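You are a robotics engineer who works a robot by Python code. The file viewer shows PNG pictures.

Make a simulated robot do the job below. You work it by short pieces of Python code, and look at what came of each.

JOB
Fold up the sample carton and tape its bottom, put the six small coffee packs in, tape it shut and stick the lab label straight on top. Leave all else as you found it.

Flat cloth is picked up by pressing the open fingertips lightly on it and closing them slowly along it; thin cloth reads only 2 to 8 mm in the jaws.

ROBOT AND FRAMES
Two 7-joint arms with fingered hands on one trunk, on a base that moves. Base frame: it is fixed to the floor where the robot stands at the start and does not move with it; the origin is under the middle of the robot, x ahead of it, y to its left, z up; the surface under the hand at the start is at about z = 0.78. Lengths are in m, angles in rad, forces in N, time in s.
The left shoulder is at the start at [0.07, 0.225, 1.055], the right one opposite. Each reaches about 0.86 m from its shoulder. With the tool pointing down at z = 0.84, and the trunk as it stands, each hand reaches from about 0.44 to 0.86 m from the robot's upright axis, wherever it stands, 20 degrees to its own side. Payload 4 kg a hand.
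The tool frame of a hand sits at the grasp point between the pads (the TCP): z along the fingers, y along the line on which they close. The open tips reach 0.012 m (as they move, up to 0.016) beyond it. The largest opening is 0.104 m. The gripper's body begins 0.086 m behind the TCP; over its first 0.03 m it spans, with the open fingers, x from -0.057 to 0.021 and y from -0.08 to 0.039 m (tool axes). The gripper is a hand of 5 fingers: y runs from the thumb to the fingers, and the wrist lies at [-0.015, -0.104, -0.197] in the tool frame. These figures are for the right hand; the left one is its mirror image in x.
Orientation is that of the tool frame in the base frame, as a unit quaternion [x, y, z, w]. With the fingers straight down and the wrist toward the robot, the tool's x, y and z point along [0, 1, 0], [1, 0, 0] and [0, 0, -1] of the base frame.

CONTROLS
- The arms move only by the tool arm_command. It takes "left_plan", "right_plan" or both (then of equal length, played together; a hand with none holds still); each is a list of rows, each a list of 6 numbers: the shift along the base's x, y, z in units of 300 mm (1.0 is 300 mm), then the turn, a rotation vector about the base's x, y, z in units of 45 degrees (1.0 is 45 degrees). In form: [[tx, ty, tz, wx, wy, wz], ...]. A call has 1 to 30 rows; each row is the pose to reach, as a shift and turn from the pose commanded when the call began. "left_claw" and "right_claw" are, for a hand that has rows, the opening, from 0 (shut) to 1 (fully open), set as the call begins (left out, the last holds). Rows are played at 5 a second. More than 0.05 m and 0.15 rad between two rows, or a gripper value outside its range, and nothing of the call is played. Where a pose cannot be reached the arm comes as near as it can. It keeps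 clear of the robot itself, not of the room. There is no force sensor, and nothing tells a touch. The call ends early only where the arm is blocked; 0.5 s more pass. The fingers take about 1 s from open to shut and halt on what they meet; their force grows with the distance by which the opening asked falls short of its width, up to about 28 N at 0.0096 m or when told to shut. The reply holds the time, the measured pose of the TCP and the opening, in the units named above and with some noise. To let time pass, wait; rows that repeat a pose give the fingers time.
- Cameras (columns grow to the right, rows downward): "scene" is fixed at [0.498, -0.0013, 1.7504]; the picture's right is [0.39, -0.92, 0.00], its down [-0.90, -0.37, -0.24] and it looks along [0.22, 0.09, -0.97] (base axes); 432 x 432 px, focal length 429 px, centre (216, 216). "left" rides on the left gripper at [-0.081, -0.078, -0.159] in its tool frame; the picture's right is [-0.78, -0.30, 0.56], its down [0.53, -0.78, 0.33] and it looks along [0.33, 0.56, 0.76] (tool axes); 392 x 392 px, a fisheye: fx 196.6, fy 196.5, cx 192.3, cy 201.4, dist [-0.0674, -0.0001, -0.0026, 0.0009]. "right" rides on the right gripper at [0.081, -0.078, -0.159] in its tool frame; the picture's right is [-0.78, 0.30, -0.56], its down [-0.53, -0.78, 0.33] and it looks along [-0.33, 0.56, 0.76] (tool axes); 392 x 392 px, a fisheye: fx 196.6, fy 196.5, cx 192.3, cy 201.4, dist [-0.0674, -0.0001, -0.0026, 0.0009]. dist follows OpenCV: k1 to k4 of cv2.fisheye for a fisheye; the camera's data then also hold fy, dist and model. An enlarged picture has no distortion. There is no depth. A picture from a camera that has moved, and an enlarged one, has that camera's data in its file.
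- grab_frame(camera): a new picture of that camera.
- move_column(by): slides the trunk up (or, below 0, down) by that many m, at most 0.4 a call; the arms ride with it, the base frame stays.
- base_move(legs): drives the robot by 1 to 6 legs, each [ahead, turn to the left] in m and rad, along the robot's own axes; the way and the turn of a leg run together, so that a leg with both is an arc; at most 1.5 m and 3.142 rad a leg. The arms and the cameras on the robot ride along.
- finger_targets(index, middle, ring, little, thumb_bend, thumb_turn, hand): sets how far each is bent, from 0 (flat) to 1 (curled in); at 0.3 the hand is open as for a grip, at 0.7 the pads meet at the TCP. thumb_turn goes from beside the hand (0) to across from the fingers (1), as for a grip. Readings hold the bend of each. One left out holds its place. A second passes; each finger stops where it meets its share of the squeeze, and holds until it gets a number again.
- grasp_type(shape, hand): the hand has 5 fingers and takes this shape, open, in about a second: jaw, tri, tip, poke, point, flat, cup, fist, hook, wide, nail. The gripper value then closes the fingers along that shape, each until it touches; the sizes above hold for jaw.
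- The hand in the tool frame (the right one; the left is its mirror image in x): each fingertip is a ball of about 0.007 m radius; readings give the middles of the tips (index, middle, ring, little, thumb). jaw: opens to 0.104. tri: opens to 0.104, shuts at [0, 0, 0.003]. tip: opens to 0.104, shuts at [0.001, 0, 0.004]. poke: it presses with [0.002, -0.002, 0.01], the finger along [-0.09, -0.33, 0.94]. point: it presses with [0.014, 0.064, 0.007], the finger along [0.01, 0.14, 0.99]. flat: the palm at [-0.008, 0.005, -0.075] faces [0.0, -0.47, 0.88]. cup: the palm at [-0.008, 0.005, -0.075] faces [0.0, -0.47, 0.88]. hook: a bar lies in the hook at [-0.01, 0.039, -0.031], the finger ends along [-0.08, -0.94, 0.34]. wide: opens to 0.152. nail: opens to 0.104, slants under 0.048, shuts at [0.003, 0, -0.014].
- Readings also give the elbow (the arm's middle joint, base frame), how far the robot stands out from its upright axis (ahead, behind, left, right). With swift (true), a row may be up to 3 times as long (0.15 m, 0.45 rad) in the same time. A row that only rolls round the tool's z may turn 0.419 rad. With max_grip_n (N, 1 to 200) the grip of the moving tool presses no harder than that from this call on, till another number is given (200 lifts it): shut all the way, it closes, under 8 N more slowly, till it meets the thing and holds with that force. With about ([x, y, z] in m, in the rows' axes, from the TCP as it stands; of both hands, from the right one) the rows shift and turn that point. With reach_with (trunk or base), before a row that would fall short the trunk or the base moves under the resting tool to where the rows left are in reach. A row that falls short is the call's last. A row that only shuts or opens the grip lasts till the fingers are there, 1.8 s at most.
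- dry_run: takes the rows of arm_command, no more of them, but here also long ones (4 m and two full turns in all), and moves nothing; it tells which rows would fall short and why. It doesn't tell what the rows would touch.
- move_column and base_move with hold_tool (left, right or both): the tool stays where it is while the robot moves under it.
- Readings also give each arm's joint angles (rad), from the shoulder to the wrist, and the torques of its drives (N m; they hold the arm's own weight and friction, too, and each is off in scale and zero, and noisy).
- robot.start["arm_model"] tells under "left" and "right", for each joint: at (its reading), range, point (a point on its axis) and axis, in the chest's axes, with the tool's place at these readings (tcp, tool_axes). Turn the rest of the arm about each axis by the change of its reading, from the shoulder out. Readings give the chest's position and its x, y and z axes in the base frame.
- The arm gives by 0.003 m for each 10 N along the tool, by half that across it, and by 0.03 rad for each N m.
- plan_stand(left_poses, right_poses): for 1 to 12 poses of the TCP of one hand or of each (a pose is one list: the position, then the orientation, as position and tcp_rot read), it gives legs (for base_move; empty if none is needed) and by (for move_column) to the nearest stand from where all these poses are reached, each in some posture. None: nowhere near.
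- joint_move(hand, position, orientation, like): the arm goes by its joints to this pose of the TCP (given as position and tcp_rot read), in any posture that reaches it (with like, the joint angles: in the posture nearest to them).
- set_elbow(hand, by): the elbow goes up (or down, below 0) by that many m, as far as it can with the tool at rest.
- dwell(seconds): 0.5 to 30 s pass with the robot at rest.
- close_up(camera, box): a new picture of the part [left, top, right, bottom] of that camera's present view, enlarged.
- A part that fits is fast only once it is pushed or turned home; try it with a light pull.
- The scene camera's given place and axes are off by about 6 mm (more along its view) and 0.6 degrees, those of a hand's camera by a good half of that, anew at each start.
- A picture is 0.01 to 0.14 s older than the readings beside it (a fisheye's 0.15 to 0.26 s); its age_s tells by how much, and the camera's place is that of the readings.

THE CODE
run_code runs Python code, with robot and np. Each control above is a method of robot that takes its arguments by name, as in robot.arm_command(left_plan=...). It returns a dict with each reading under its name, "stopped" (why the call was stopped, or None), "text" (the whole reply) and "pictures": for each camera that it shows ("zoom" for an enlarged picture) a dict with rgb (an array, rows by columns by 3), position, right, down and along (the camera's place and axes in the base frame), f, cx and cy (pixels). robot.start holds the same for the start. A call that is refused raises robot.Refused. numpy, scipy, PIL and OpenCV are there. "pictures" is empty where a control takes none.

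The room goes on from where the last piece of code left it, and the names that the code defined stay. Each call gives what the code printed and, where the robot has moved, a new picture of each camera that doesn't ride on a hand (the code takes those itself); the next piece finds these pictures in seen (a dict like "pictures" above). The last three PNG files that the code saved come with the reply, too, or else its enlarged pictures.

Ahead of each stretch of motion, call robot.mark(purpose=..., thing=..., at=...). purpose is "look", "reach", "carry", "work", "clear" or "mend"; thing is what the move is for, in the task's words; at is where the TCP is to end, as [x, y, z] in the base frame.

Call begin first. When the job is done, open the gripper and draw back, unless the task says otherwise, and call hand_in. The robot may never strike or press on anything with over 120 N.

Request:
begin()

```text
The code runs in /workdir/runs/start0.
time: 0.0
left_position: [0.4616, 0.3077, 0.9961]
left_tcp_rot: [0.707, 0.707, 0.0, 0.001]
left_grip_width: 0.1036
left_shape: jaw
left_bend: [0.3, 0.3, 0.3, 0.3, 0.3, 0.97]
left_fingertips: [[-0.0065, 0.058, 0.0029], [0.0111, 0.0593, 0.0037], [0.0281, 0.0599, 0.0004], [0.0431, 0.0575, -0.0187], [0.0004, -0.0587, 0.0015]]
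left_joint angles: [0.99, 0.998, -0.302, 2.176, 1.162, -1.941, 0.716]
left_joint torques: [10.65, 3.82, 4.85, -0.57, -0.48, 0.54, 0.26]
left_elbow: [0.2342, 0.4961, 0.9703]
right_position: [0.526, -0.1604, 1.0509]
right_tcp_rot: [0.707, 0.707, 0.0, 0.0]
right_grip_width: 0.1036
right_shape: jaw
right_bend: [0.3, 0.3, 0.3, 0.3, 0.3, 0.97]
right_fingertips: [[0.0063, 0.0579, 0.0028], [-0.0114, 0.0592, 0.0037], [-0.0277, 0.0592, 0.0006], [-0.0431, 0.057, -0.019], [-0.0004, -0.0591, 0.0019]]
right_joint angles: [1.639, 0.693, -1.012, 1.902, -1.943, 1.85, -2.11]
right_joint torques: [15.22, -1.32, 5.36, -1.14, -0.49, -0.18, -0.05]
right_elbow: [0.3332, -0.4223, 1.0834]
trunk travel left (down, up): [-0.55, 0.39]
robot x, y, heading: [0.0014, -0.0007, 0.001]
stands out: [0.602, 0.27, 0.581, 0.5]
chest position: [0.001, -0.0005, 1.0541]
chest axes: [[1.0, 0.0, -0.0002], [0.0, 1.0, -0.0001], [0.0002, 0.0001, 1.0]]
at 0 s; pictures: scene
```

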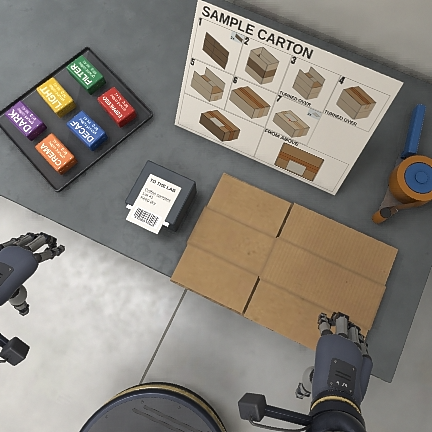

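```python
from PIL import Image
import json
print(robot.start.keys())
print(robot.start['arm_model'])
def sv(p,name):
    Image.fromarray(np.asarray(p['rgb']).astype(np.uint8)).save(name)
r=robot.close_up(camera='scene',box=[170,0,410,200])
print(r['text'])
p=r['pictures']['zoom']
print({k:v for k,v in p.items() if k!='rgb'}, p['rgb'].shape)
sv(p,'a.png')
r=robot.close_up(camera='scene',box=[160,150,420,400]); sv(r['pictures']['zoom'],'b.png')
r=robot.close_up(camera='scene',box=[332,90,432,240]); sv(r['pictures']['zoom'],'c.png')
```

```text
dict_keys(['stopped', 'text', 'time', 'left_position', 'left_tcp_rot', 'left_grip_width', 'left_shape', 'left_bend', 'left_fingertips', 'left_joint angles', 'left_joint torques', 'left_elbow', 'right_position', 'right_tcp_rot', 'right_grip_width', 'right_shape', 'right_bend', 'right_fingertips', 'right_joint angles', 'right_joint torques', 'right_elbow', 'trunk travel left (down, up)', 'robot x, y, heading', 'stands out', 'chest position', 'chest axes', 'pictures', 'arm_model'])
{'left': {'at': [0.98908, 0.99833, -0.30229, 2.17695, 1.16256, -1.94063, 0.71558], 'range': [[-1.15192, 2.96706], [-0.40143, 2.56563], [-2.56563, 2.56563], [0.03491, 2.51327], [-2.86234, 2.86234], [-2.00713, 2.00713], [-3.00197, 3.00197]], 'point': [[0.0698, 0.1549, 0.0001], [0.0698, 0.2249, 0.0001], [0.1146, 0.3081, -0.0294], [0.2339, 0.4991, -0.0849], [0.2839, 0.4504, -0.0116], [0.3566, 0.3215, 0.1385], [0.3897, 0.3215, 0.0946]], 'axis': [[0.0, -1.0, -0.0001], [0.5493, -0.0001, 0.8356], [-0.4527, -0.8406, 0.2975], [0.507, -0.5171, -0.6896], [-0.3449, 0.6115, -0.7121], [-0.5238, -0.755, -0.3946], [-0.6016, -0.0001, 0.7988]], 'slides': [False, False, False, False, False, False, False], 'tcp': [0.461, 0.3065, -0.0588], 'tool_axes': [[-0.0004, 1.0, -0.0001],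 [1.0, 0.0004, -0.0002], [-0.0002, -0.0001, -1.0]]}, 'right': {'at': [1.63799, 0.69342, -1.01194, 1.90241, -1.94308, 1.85092, -2.1101], 'range': [[-1.15192, 2.96706], [-0.40143, 2.56563], [-2.56563, 2.56563], [0.03491, 2.51327], [-2.86234, 2.86234], [-2.00713, 2.00713], [-3.00197, 3.00197]], 'point': [[0.0698, -0.1551, 0.0001], [0.0698, -0.2251, 0.0001], [0.1458, -0.2884, 0.0052], [0.3331, -0.423, 0.0284], [0.3735, -0.349, 0.0845], [0.4215, -0.1752, 0.1937], [0.4546, -0.1752, 0.1498]], 'axis': [[0.0, -1.0, -0.0001], [0.0673, 0.0001, -0.9977], [0.7673, -0.6392, 0.0517], [-0.3953, -0.4078, 0.8231], [0.2277, 0.8246, 0.5179], [-0.6852, 0.5136, -0.5165], [0.602, 0.0001, -0.7985]], 'slides': [False, False, False, False, False, False, False], 'tcp': [0.526, -0.1602, -0.0036], 'tool_axes': [[0.0, 1.0, 0.0001], [1.0, 0.0, 0.0002], [0.0002, 0.0001, -1.0]]}}
1.80 times; it has an f, cx and cy of its own
{'position': array([ 4.9800e-01, -1.3000e-03,  1.7504e+00]), 'right': array([ 0.3851, -0.9229,  0.    ]), 'down': array([-0.8963, -0.374 , -0.2384]), 'along': array([ 0.22  ,  0.0918, -0.9712]), 'f': 772.1, 'cx': 82.8, 'cy': 388.8, 'age_s': 0.083} (432, 432, 3)
at 0 s; pictures: a.png, b.png, c.png
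```

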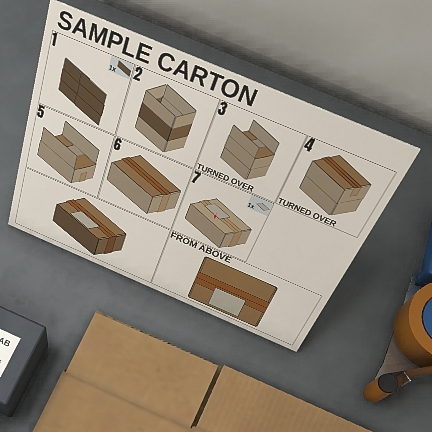

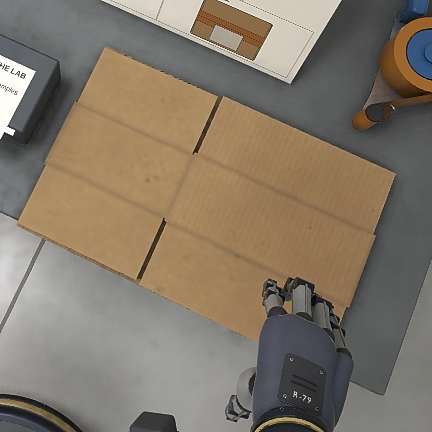

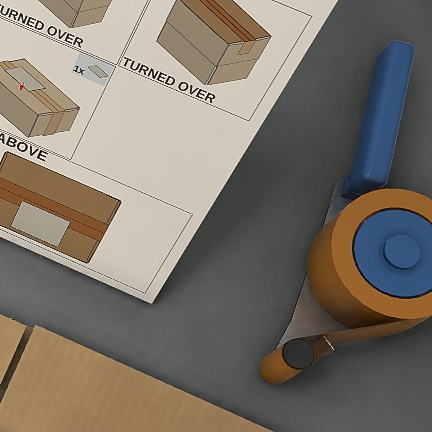

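```python
def zoom(box,name=None,cam='scene',up=2):
    p=robot.close_up(camera=cam,box=box)['pictures']['zoom']
    if name:
        im=Image.fromarray(np.asarray(p['rgb']).astype(np.uint8))
        im=im.resize((im.width*up,im.height*up),Image.LANCZOS); im.save(name)
    return p
zoom([185,15,285,115],'a.png');zoom([275,50,385,160],'b.png');zoom([180,65,340,200],'c.png')
```

```text
at 0 s; pictures: a.png, b.png, c.png
```

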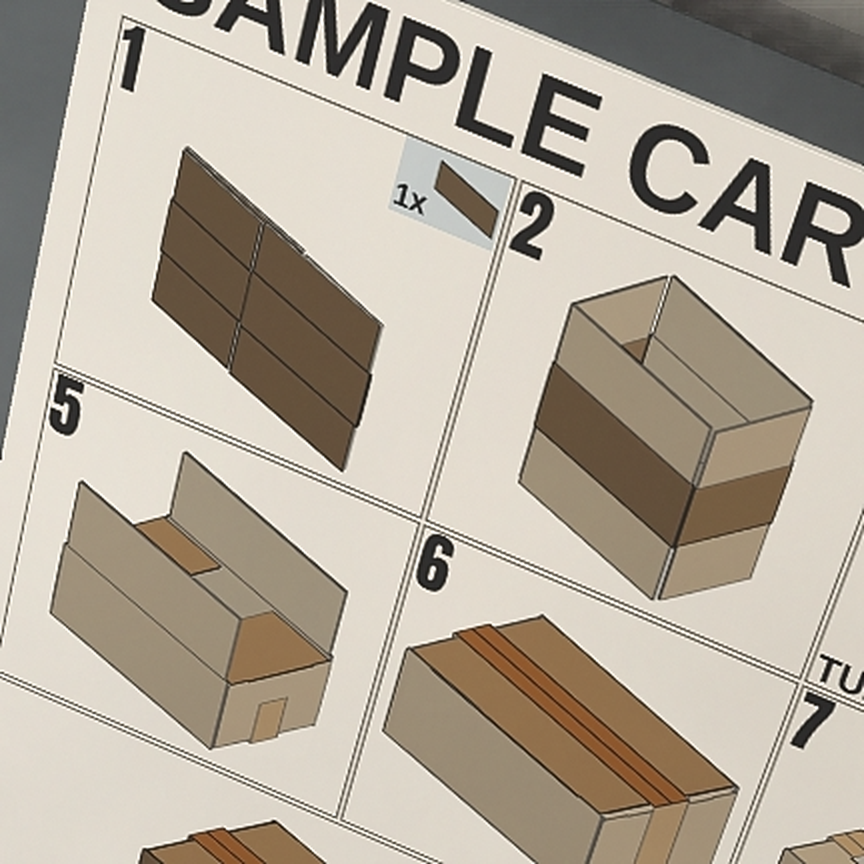

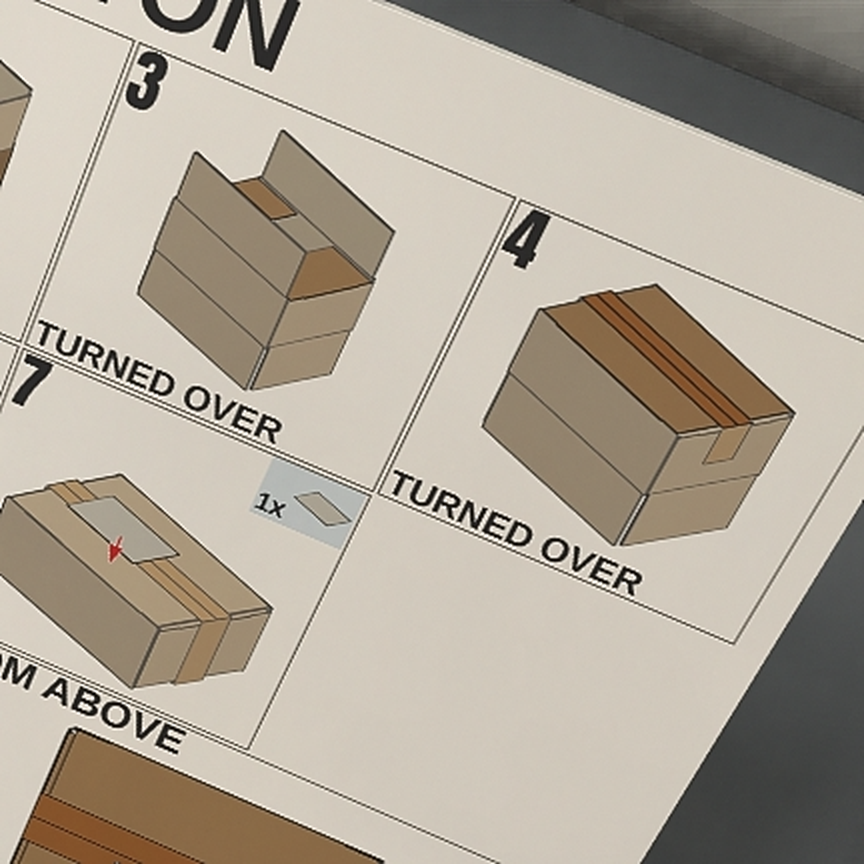

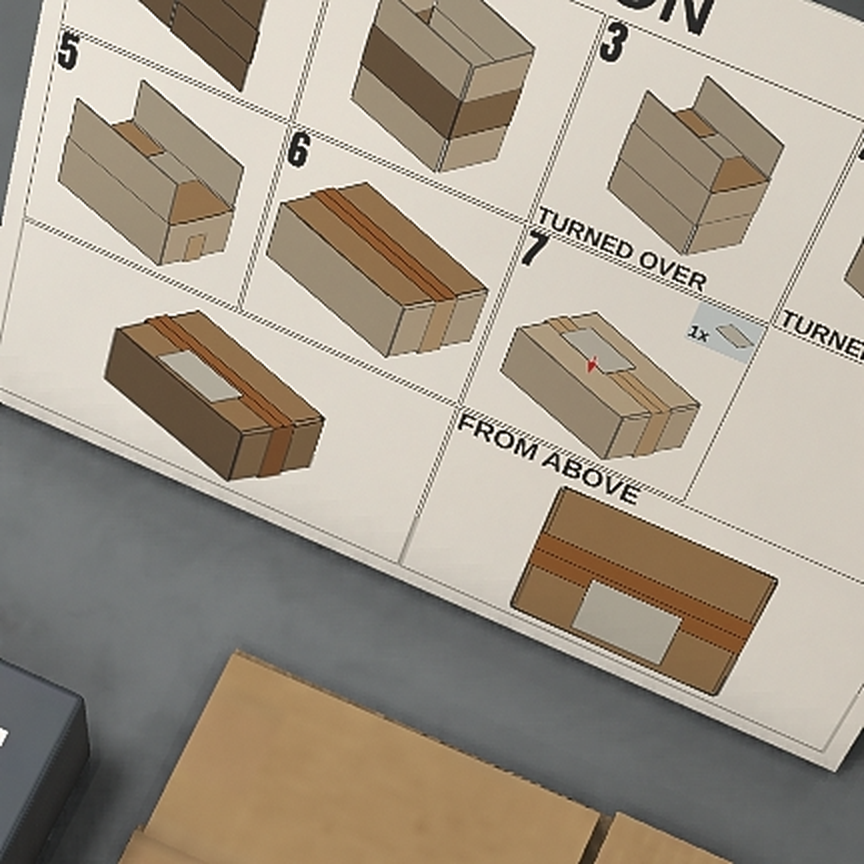

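```python
zoom([115,150,205,240],'a.png');zoom([0,40,160,200],'b.png');zoom([352,140,432,230],'c.png')
```

```text
at 0 s; pictures: a.png, b.png, c.png
```

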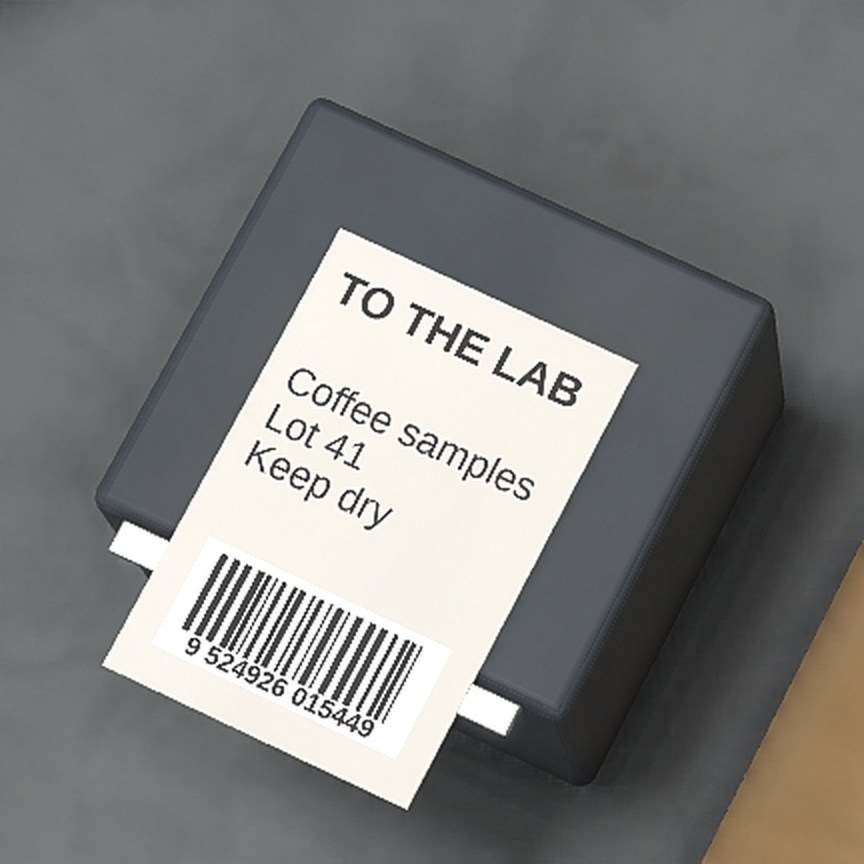

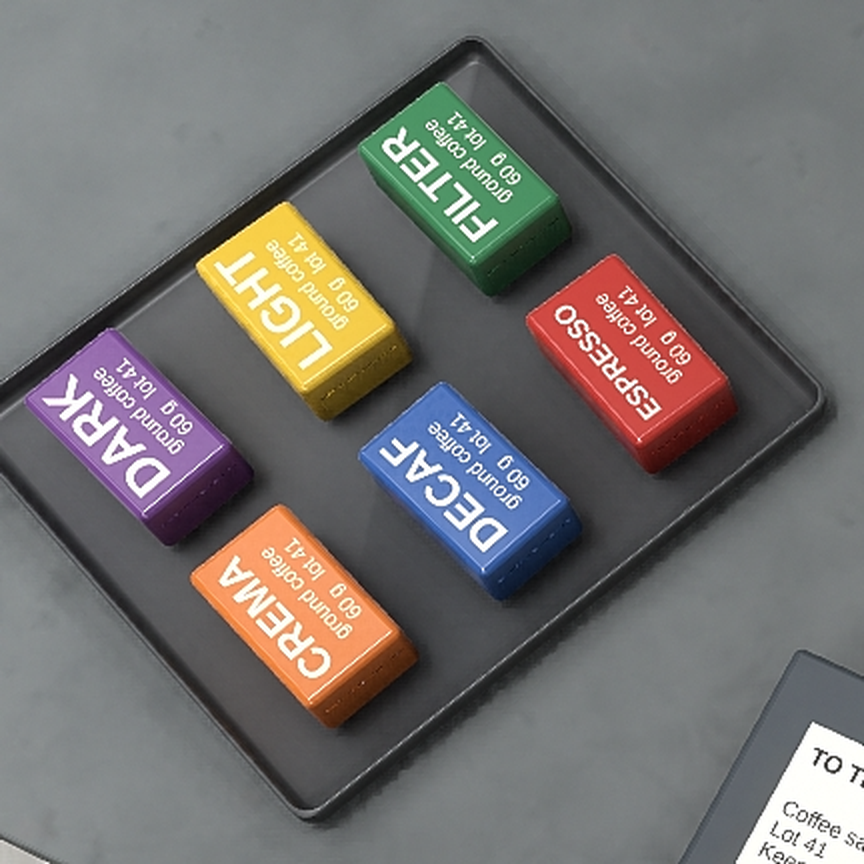

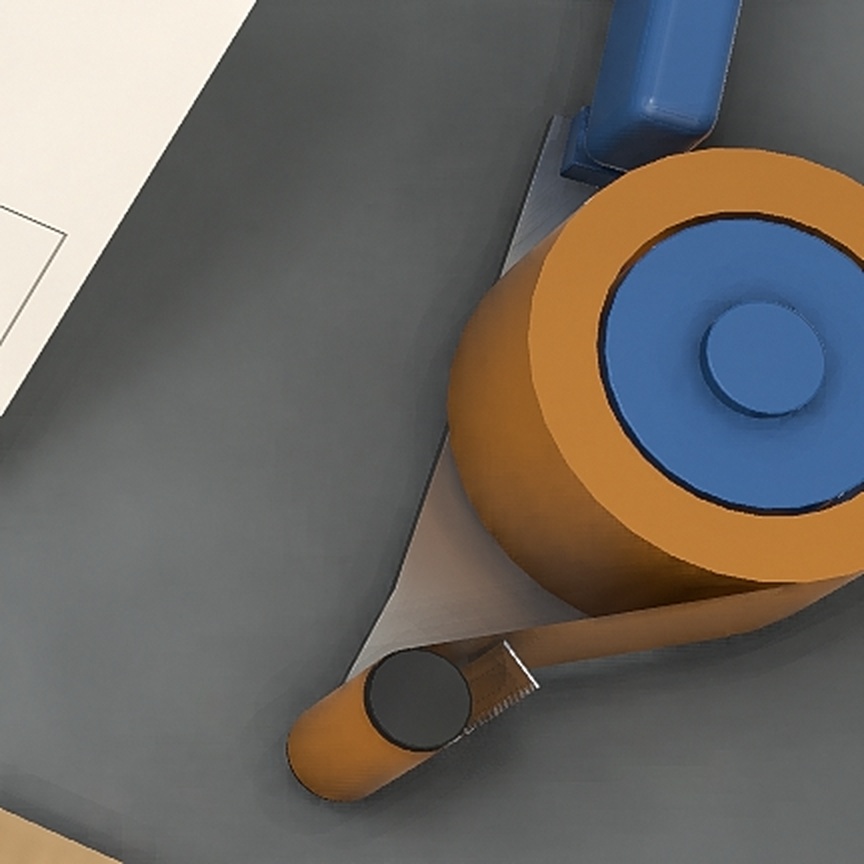

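```python
def grab(cam,name=None,up=2):
    r=robot.grab_frame(camera=cam)
    p=r['pictures'][cam]
    if name:
        im=Image.fromarray(np.asarray(p['rgb']).astype(np.uint8))
        im=im.resize((im.width*up,im.height*up),Image.LANCZOS); im.save(name)
    return p
pl=grab('left','a.png');pr=grab('right','b.png');ps=grab('scene','c.png')
for p in (pl,pr,ps): print({k:v for k,v in p.items() if k!='rgb'})
```

```text
{'position': array([0.385 , 0.2258, 1.1551]), 'right': array([-0.2962, -0.7759, -0.557 ]), 'down': array([-0.7767,  0.535 , -0.3324]), 'along': array([ 0.5558,  0.3342, -0.7611]), 'f': 196.6, 'cx': 192.3, 'cy': 201.4, 'fy': 196.5, 'dist': array([-0.0674, -0.0001, -0.0026,  0.0009]), 'model': 'fisheye', 'age_s': 0.2}
{'position': array([ 0.4482, -0.0794,  1.2108]), 'right': array([ 0.2949, -0.7766,  0.5567]), 'down': array([-0.7772, -0.5338, -0.333 ]), 'along': array([ 0.5557, -0.3345, -0.7611]), 'f': 196.6, 'cx': 192.3, 'cy': 201.4, 'fy': 196.5, 'dist': array([-0.0674, -0.0001, -0.0026,  0.0009]), 'model': 'fisheye', 'age_s': 0.236}
{'position': array([ 4.9800e-01, -1.3000e-03,  1.7504e+00]), 'right': array([ 0.3851, -0.9229,  0.    ]), 'down': array([-0.8963, -0.374 , -0.2384]), 'along': array([ 0.22  ,  0.0918, -0.9712]), 'f': 428.9, 'cx': 216.0, 'cy': 216.0, 'age_s': 0.083}
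at 0 s; pictures: a.png, b.png, c.png
```

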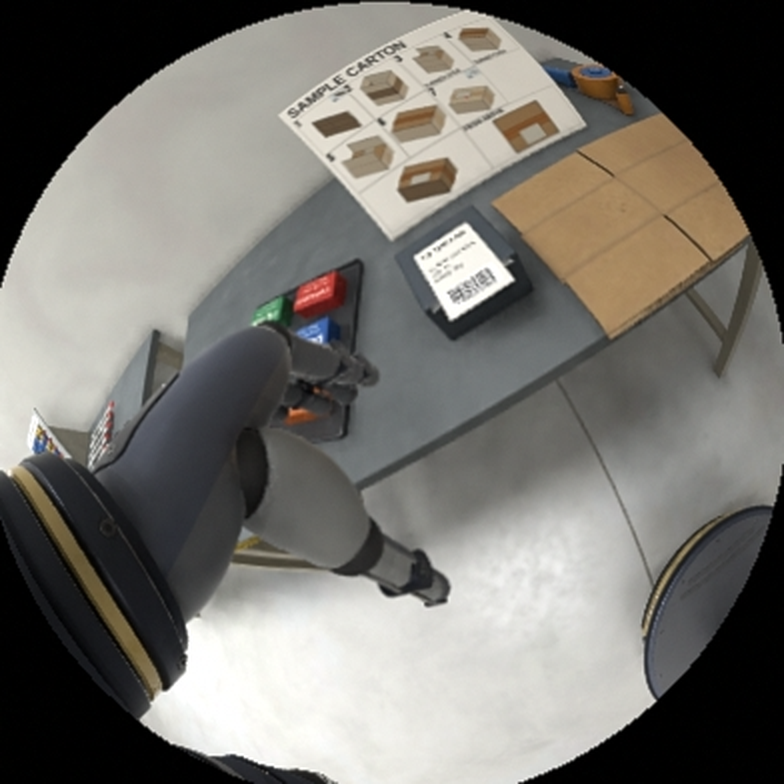

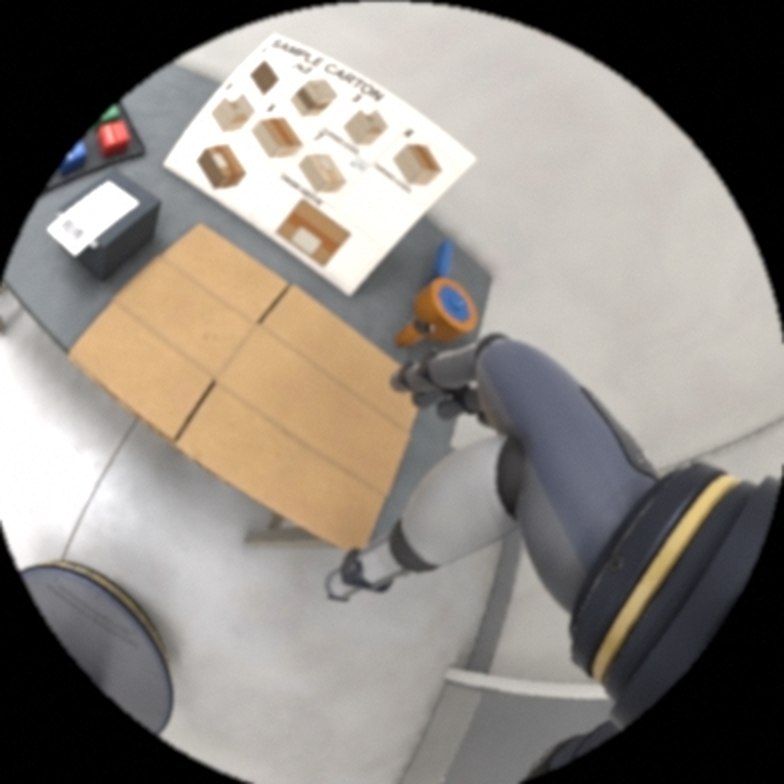

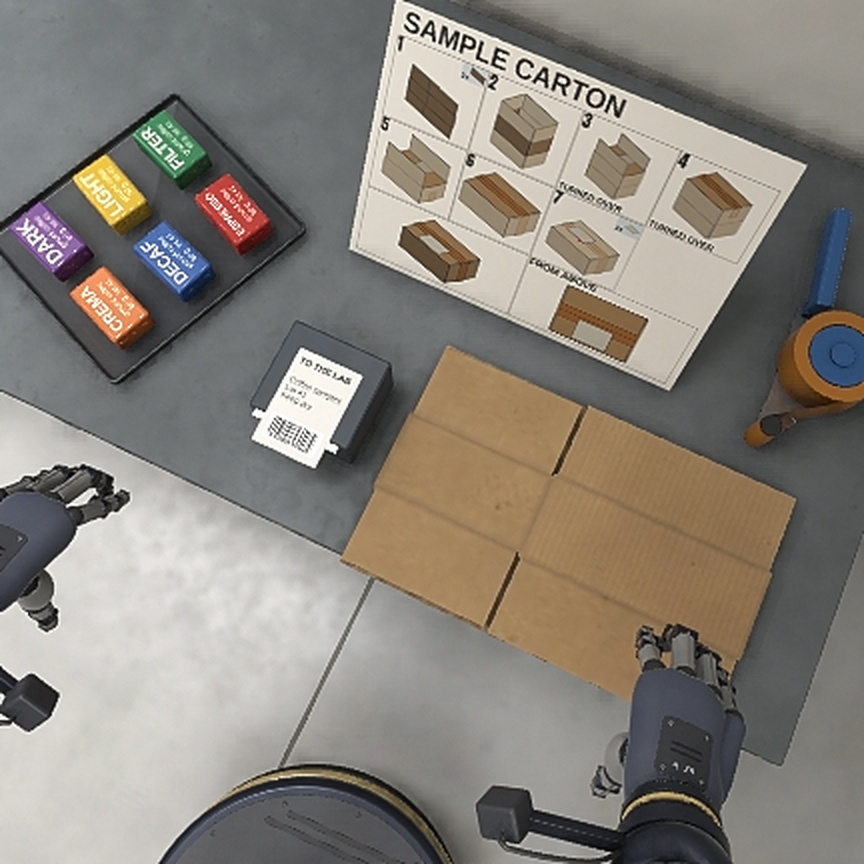

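```python
import cv2
from scipy.spatial.transform import Rotation as Rot
from PIL import ImageDraw
np.set_printoptions(precision=4,suppress=True,linewidth=160)
def camR(p): return np.array([p['right'],p['down'],p['along']],float)
def ray(p,u,v):
    fy=p.get('fy',p['f'])
    x=(u-p['cx'])/p['f']; y=(v-p['cy'])/fy
    if p.get('model')=='fisheye':
        rd=np.hypot(x,y); k=p['dist']; th=rd
        for _ in range(20):
            f=th*(1+k[0]*th**2+k[1]*th**4+k[2]*th**6+k[3]*th**8)-rd
            df=1+3*k[0]*th**2+5*k[1]*th**4+7*k[2]*th**6+9*k[3]*th**8
            th-=f/df
        d=np.array([np.sin(th)*x/max(rd,1e-9),np.sin(th)*y/max(rd,1e-9),np.cos(th)])
    else: d=np.array([x,y,1.])
    d=camR(p).T@d
    return np.array(p['position'],float), d/np.linalg.norm(d)
def proj(p,X):
    X=np.asarray(X,float); c=(X-np.array(p['position']))@camR(p).T
    fy=p.get('fy',p['f'])
    if p.get('model')=='fisheye':
        r=np.hypot(c[...,0],c[...,1]); th=np.arctan2(r,c[...,2]); k=p['dist']
        td=th*(1+k[0]*th**2+k[1]*th**4+k[2]*th**6+k[3]*th**8)
        s=td/np.maximum(r,1e-9)
        return np.stack([p['cx']+p['f']*c[...,0]*s,p['cy']+fy*c[...,1]*s],-1)
    return np.stack([p['cx']+p['f']*c[...,0]/c[...,2],p['cy']+fy*c[...,1]/c[...,2]],-1)
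def atz(p,u,v,z,up=1):
    if up!=1: u=(u+.5)/up-.5; v=(v+.5)/up-.5
    o,d=ray(p,u,v); return o+d*(z-o[2])/d[2]
def tri(obs):
    A=np.zeros((3,3));b=np.zeros(3);R=[]
    for p,u,v,up in obs:
        o,d=ray(p,(u+.5)/up-.5,(v+.5)/up-.5); M=np.eye(3)-np.outer(d,d);A+=M;b+=M@o;R.append((o,M))
    X=np.linalg.solve(A,b)
    return X,[round(float(np.linalg.norm(M@(X-o))),4) for o,M in R]
def topview(p,z,x0,x1,y0,y1,res=0.001,name=None,grid=0.05):
    xs=np.arange(x1,x0,-res); ys=np.arange(y1,y0,-res)
    X=np.stack([*np.meshgrid(xs,ys,indexing='ij'),np.full((len(xs),len(ys)),z)],-1)
    uv=proj(p,X).astype(np.float32)
    im=cv2.remap(np.asarray(p['rgb']).astype(np.uint8),uv[...,0],uv[...,1],cv2.INTER_CUBIC)
    im=Image.fromarray(im); d=ImageDraw.Draw(im,'RGBA')
    if grid:
        for x in np.arange(np.ceil(x0/grid)*grid,x1,grid):
            r=(x1-x)/res; d.line([(0,r),(im.width,r)],fill=(0,255,255,70)); d.text((2,r),'%.2f'%x,fill=(255,0,0,255))
        for y in np.arange(np.ceil(y0/grid)*grid,y1,grid):
            c=(y1-y)/res; d.line([(c,0),(c,im.height)],fill=(0,255,255,70)); d.text((c,2),'%.2f'%y,fill=(255,0,0,255))
    if name: im.save(name)
    return im
topview(ps,0.78,0.35,1.25,-0.6,0.7,0.00125,'a.png')
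topview(pl,0.78,0.35,1.25,-0.6,0.7,0.00125,'b.png')
topview(pr,0.78,0.35,1.25,-0.6,0.7,0.00125,'c.png')
ps0,pl0,pr0=ps,pl,pr
```

```text
at 0 s; pictures: a.png, b.png, c.png
```

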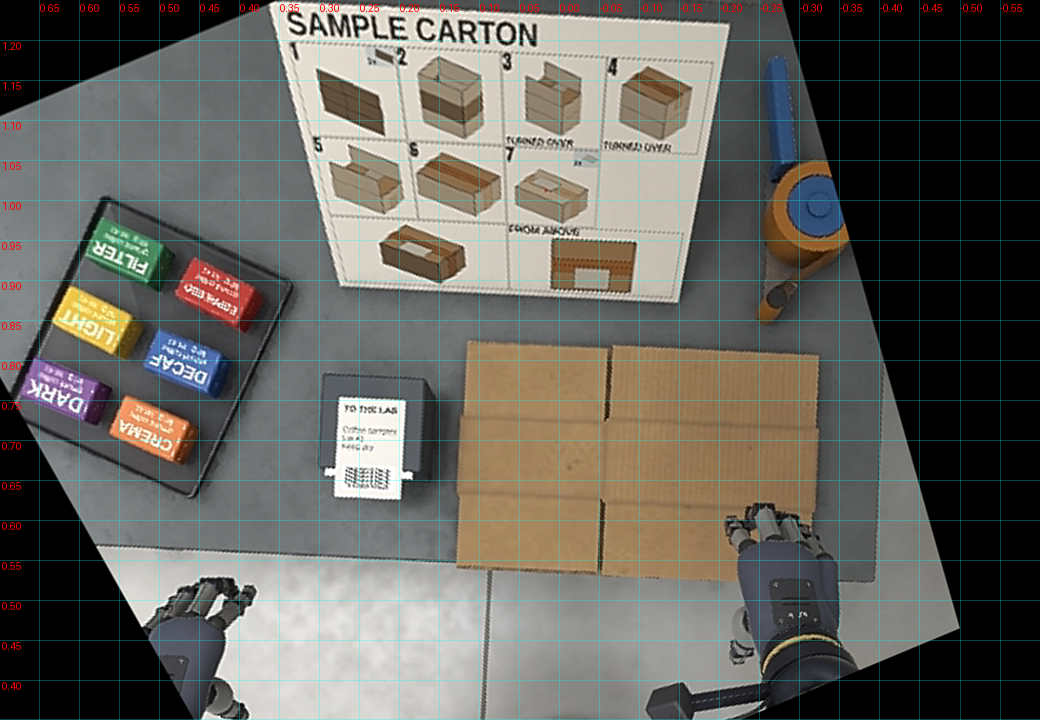

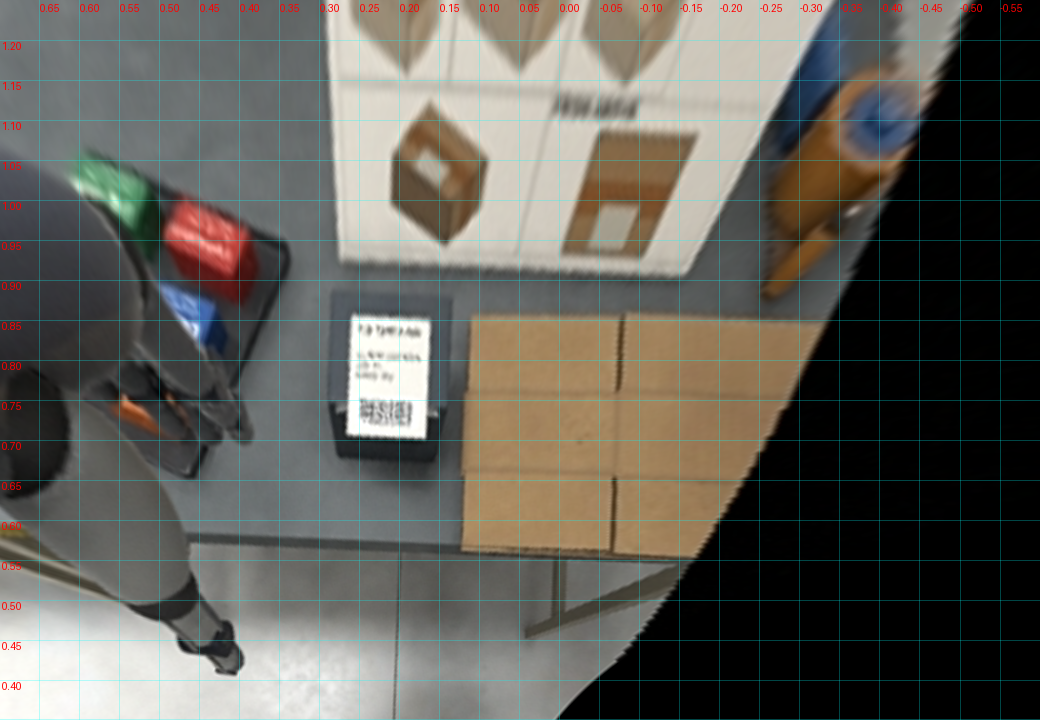

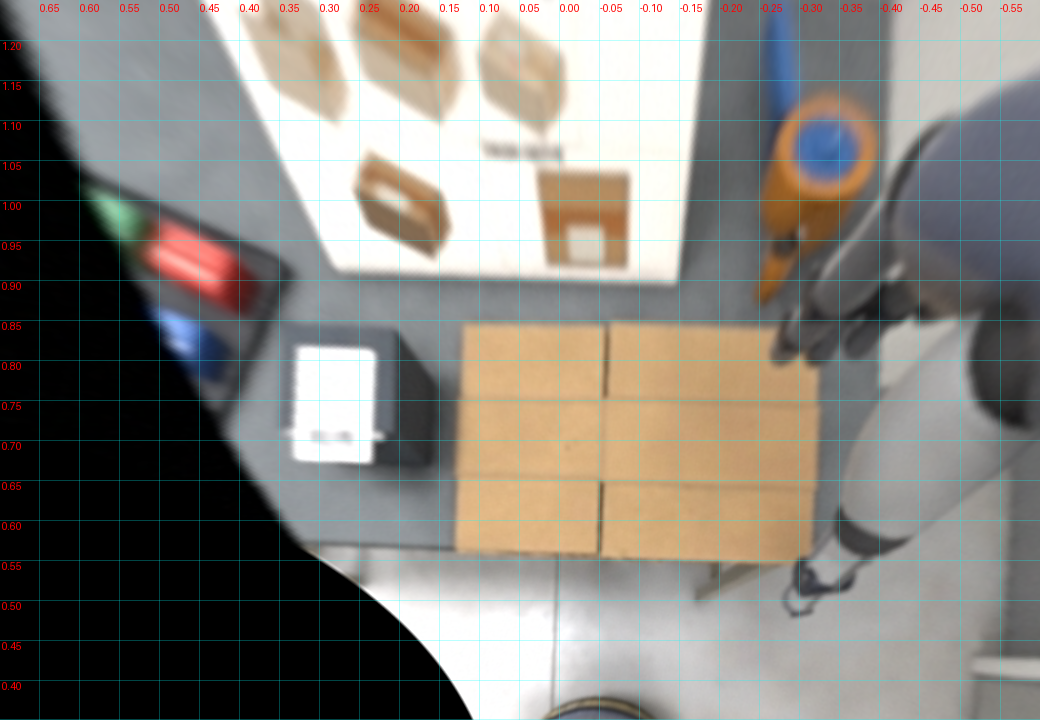

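```python
z1=zoom([280,100,380,200],'a.png',cam='left')
z2=zoom([255,10,335,90],'b.png',cam='left')
z3=zoom([185,110,255,180],'c.png',cam='right')
for p in (z1,z2,z3): print({k:v for k,v in p.items() if k!='rgb'},p['rgb'].shape)
```

```text
{'position': array([0.385 , 0.2258, 1.1551]), 'right': array([-0.2962, -0.7759, -0.557 ]), 'down': array([-0.7767,  0.535 , -0.3324]), 'along': array([ 0.5558,  0.3342, -0.7611]), 'f': 183.5, 'cx': -1.7, 'cy': 393.3, 'age_s': 0.2} (392, 392, 3)
{'position': array([0.385 , 0.2258, 1.1551]), 'right': array([-0.2962, -0.7759, -0.557 ]), 'down': array([-0.7767,  0.535 , -0.3324]), 'along': array([ 0.5558,  0.3342, -0.7611]), 'f': 223.3, 'cx': -87.2, 'cy': 478.8, 'age_s': 0.2} (392, 392, 3)
{'position': array([ 0.4482, -0.0794,  1.2108]), 'right': array([ 0.2949, -0.7766,  0.5567]), 'down': array([-0.7772, -0.5338, -0.333 ]), 'along': array([ 0.5557, -0.3345, -0.7611]), 'f': 916.9, 'cx': 45.9, 'cy': 492.0, 'age_s': 0.236} (392, 392, 3)
at 0 s; pictures: a.png, b.png, c.png
```

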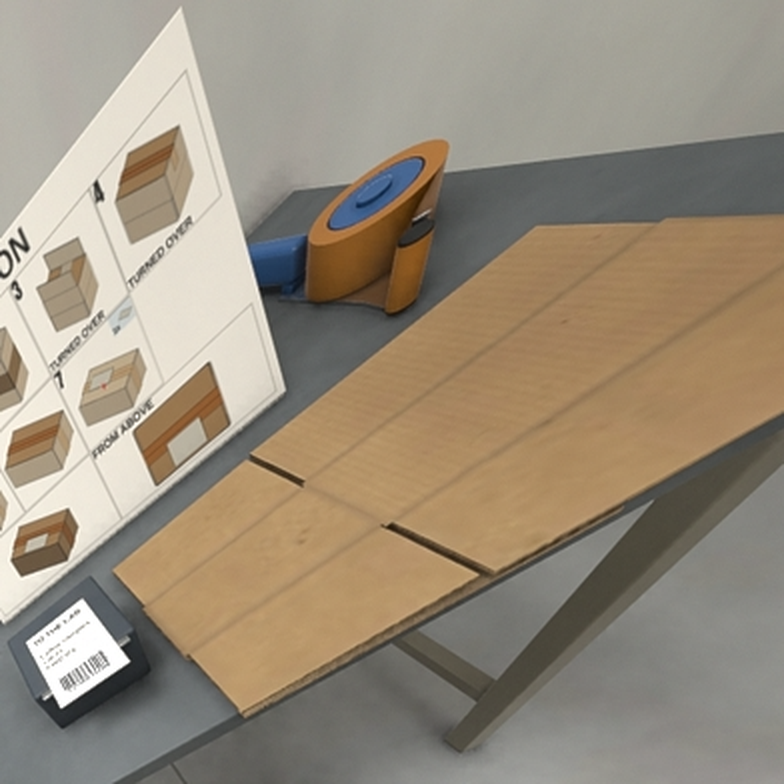

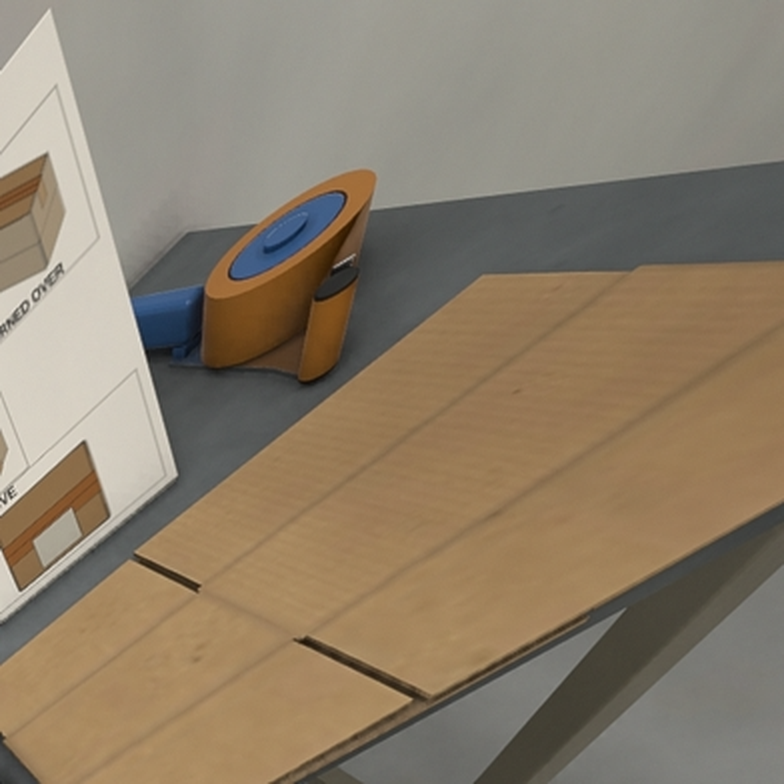

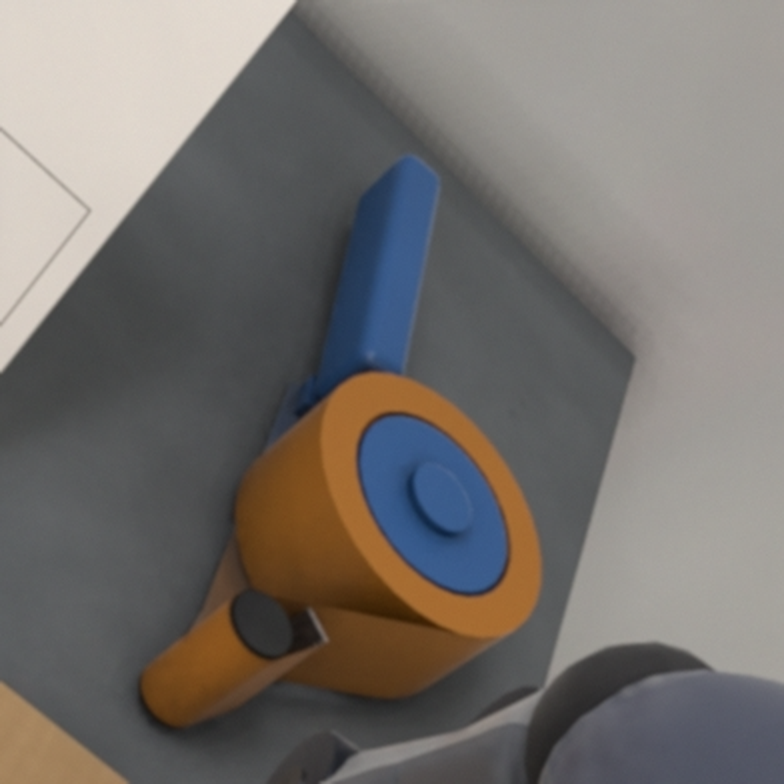

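```python
import time
t=time.time()
def zoomat(cam,X,half,name=None,up=2,base=None):
    p=base if base is not None else grab(cam)
    u,v=proj(p,X); n=p['rgb'].shape[0]
    l=int(round(min(max(u-half,0),n-2*half))); tp=int(round(min(max(v-half,0),n-2*half)))
    return zoom([l,tp,l+2*half,tp+2*half],name,cam=cam,up=up)
zoomat('left',[0.56,0.08,0.78],20,'a.png')
zoomat('left',[0.56,-0.08,0.78],14,'b.png')
zoomat('right',[0.56,-0.08,0.78],30,'c.png')
print(time.time()-t)
```

```text
7.503115892410278
at 0 s; pictures: a.png, b.png, c.png
```

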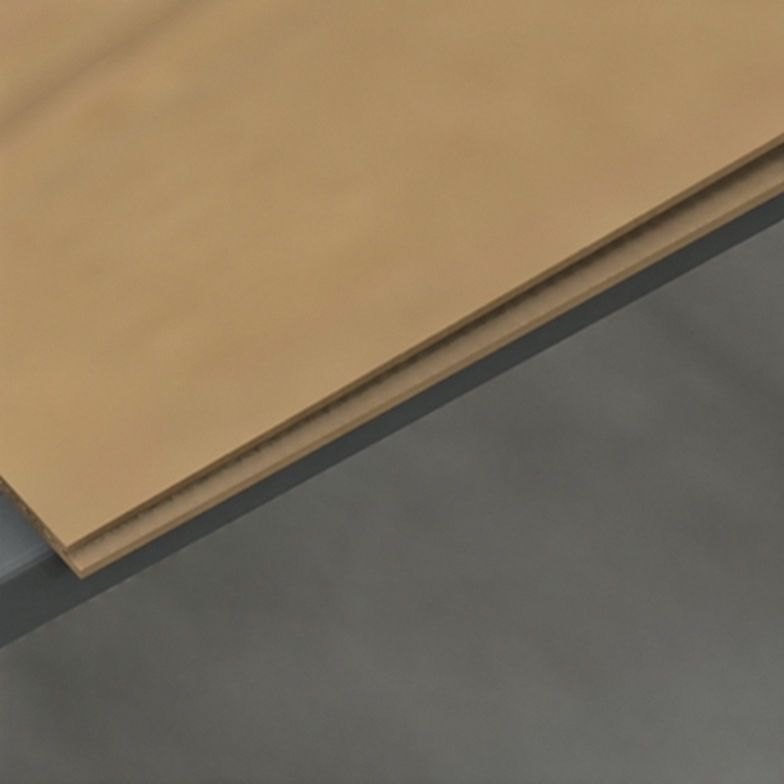

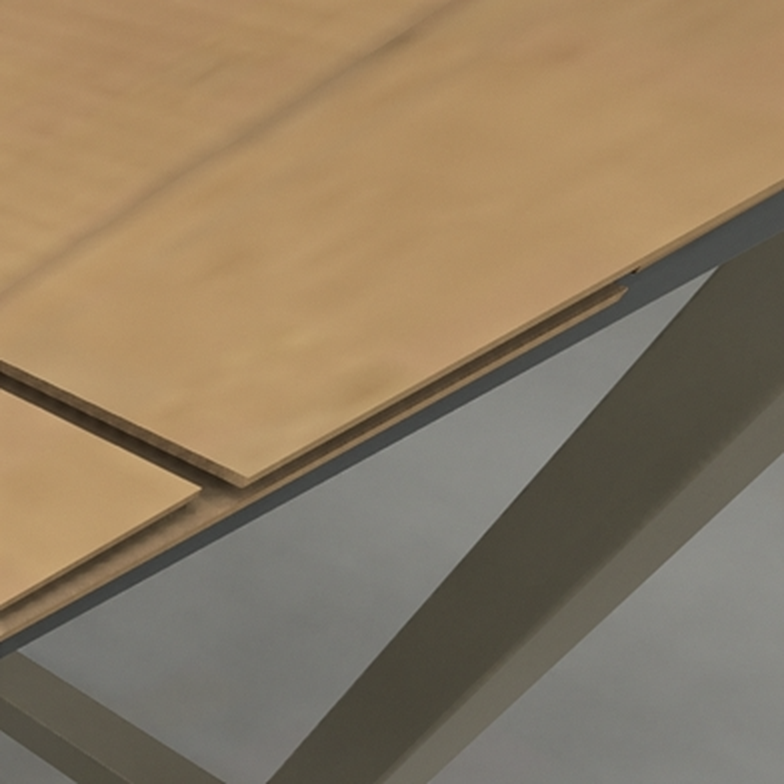

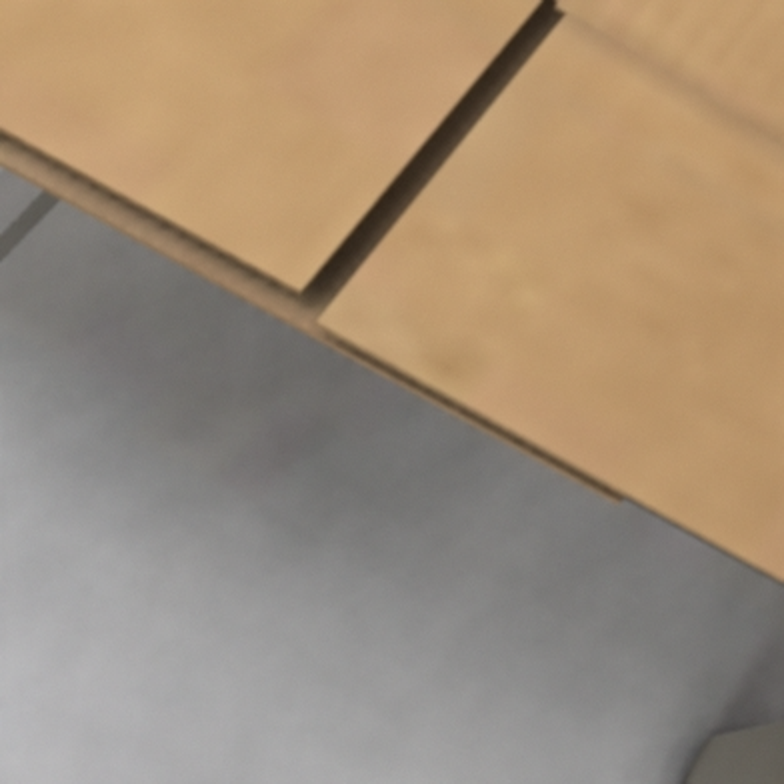

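```python
bases={'scene':ps0,'left':pl0,'right':pr0}
def rectview(p,X,size,z=None,n=300):
    # top-down rectified patch of zoom p about X
    xs=X[0]+size/2-np.arange(n)*size/n; ys=X[1]+size/2-np.arange(n)*size/n
    G=np.stack([*np.meshgrid(xs,ys,indexing='ij'),np.full((n,n),X[2])],-1)
    uv=proj(p,G).astype(np.float32)
    return cv2.remap(np.asarray(p['rgb']).astype(np.uint8),uv[...,0],uv[...,1],cv2.INTER_CUBIC)
# rough pixel positions in the 2x pictures
rough={'nearL':{'scene':(342,560),'left':(609,335),'right':(70,355)},
'farL':{'scene':(448,347),'left':(492,203),'right':(199,224)},
'slotN':{'scene':(489,628),'left':(715,262),'right':(178,442)},
'slotF':{'scene':(589,405),'left':(581,151),'right':(291,286)},
'boardR':{'scene':(670,390),'left':(585,127),'right':(352,296)},
'boardL':{'scene':(350,249),'left':(392,240),'right':(165,162)},
'boardTR':{'scene':(807,165),'left':(478,10),'right':(476,158)},
'labNL':{'scene':(252,438),'left':(448,320),'right':(48,229)},
'labFR':{'scene':(364,375),'left':(468,219),'right':(139,199)},
'farR':{'scene':(796,496),'left':(660,114)},
}
patches={}
for k,d in rough.items():
    for c,(u,v) in d.items():
        n=bases[c]['rgb'].shape[0]; h=16 if c!='scene' else 18
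        l=int(min(max(u/2-h,0),n-2*h)); t=int(min(max(v/2-h,0),n-2*h))
        patches[k,c]=zoom([l,t,l+2*h,t+2*h],cam=c)
def montage(keys,name,cols=3,S=392):
    rows=(len(keys)+cols-1)//cols
    M=Image.new('RGB',(cols*S,rows*S))
    for i,k in enumerate(keys):
        if k not in patches: continue
        im=Image.fromarray(patches[k]['rgb'].astype(np.uint8)).crop((0,0,S,S)); d=ImageDraw.Draw(im); d.text((3,3),str(k),fill=(255,0,0))
        M.paste(im,((i%cols)*S,(i//cols)*S))
    M.save(name)
ks=list(rough)
for j,nm in enumerate(['a.png','b.png','c.png']):
    montage([(k,c) for k in ks[3*j:3*j+3] for c in ('scene','left','right')],nm)
print([(k,patches[k]['rgb'].shape,patches[k]['f']) for k in list(patches)[:6]])
```

```text
[(('nearL', 'scene'), (432, 432, 3), 5147.1), (('nearL', 'left'), (392, 392, 3), 1399.4), (('nearL', 'right'), (392, 392, 3), 804.6), (('farL', 'scene'), (432, 432, 3), 5147.1), (('farL', 'left'), (392, 392, 3), 1437.2), (('farL', 'right'), (392, 392, 3), 1282.8)]
at 0 s; pictures: a.png, b.png, c.png
```

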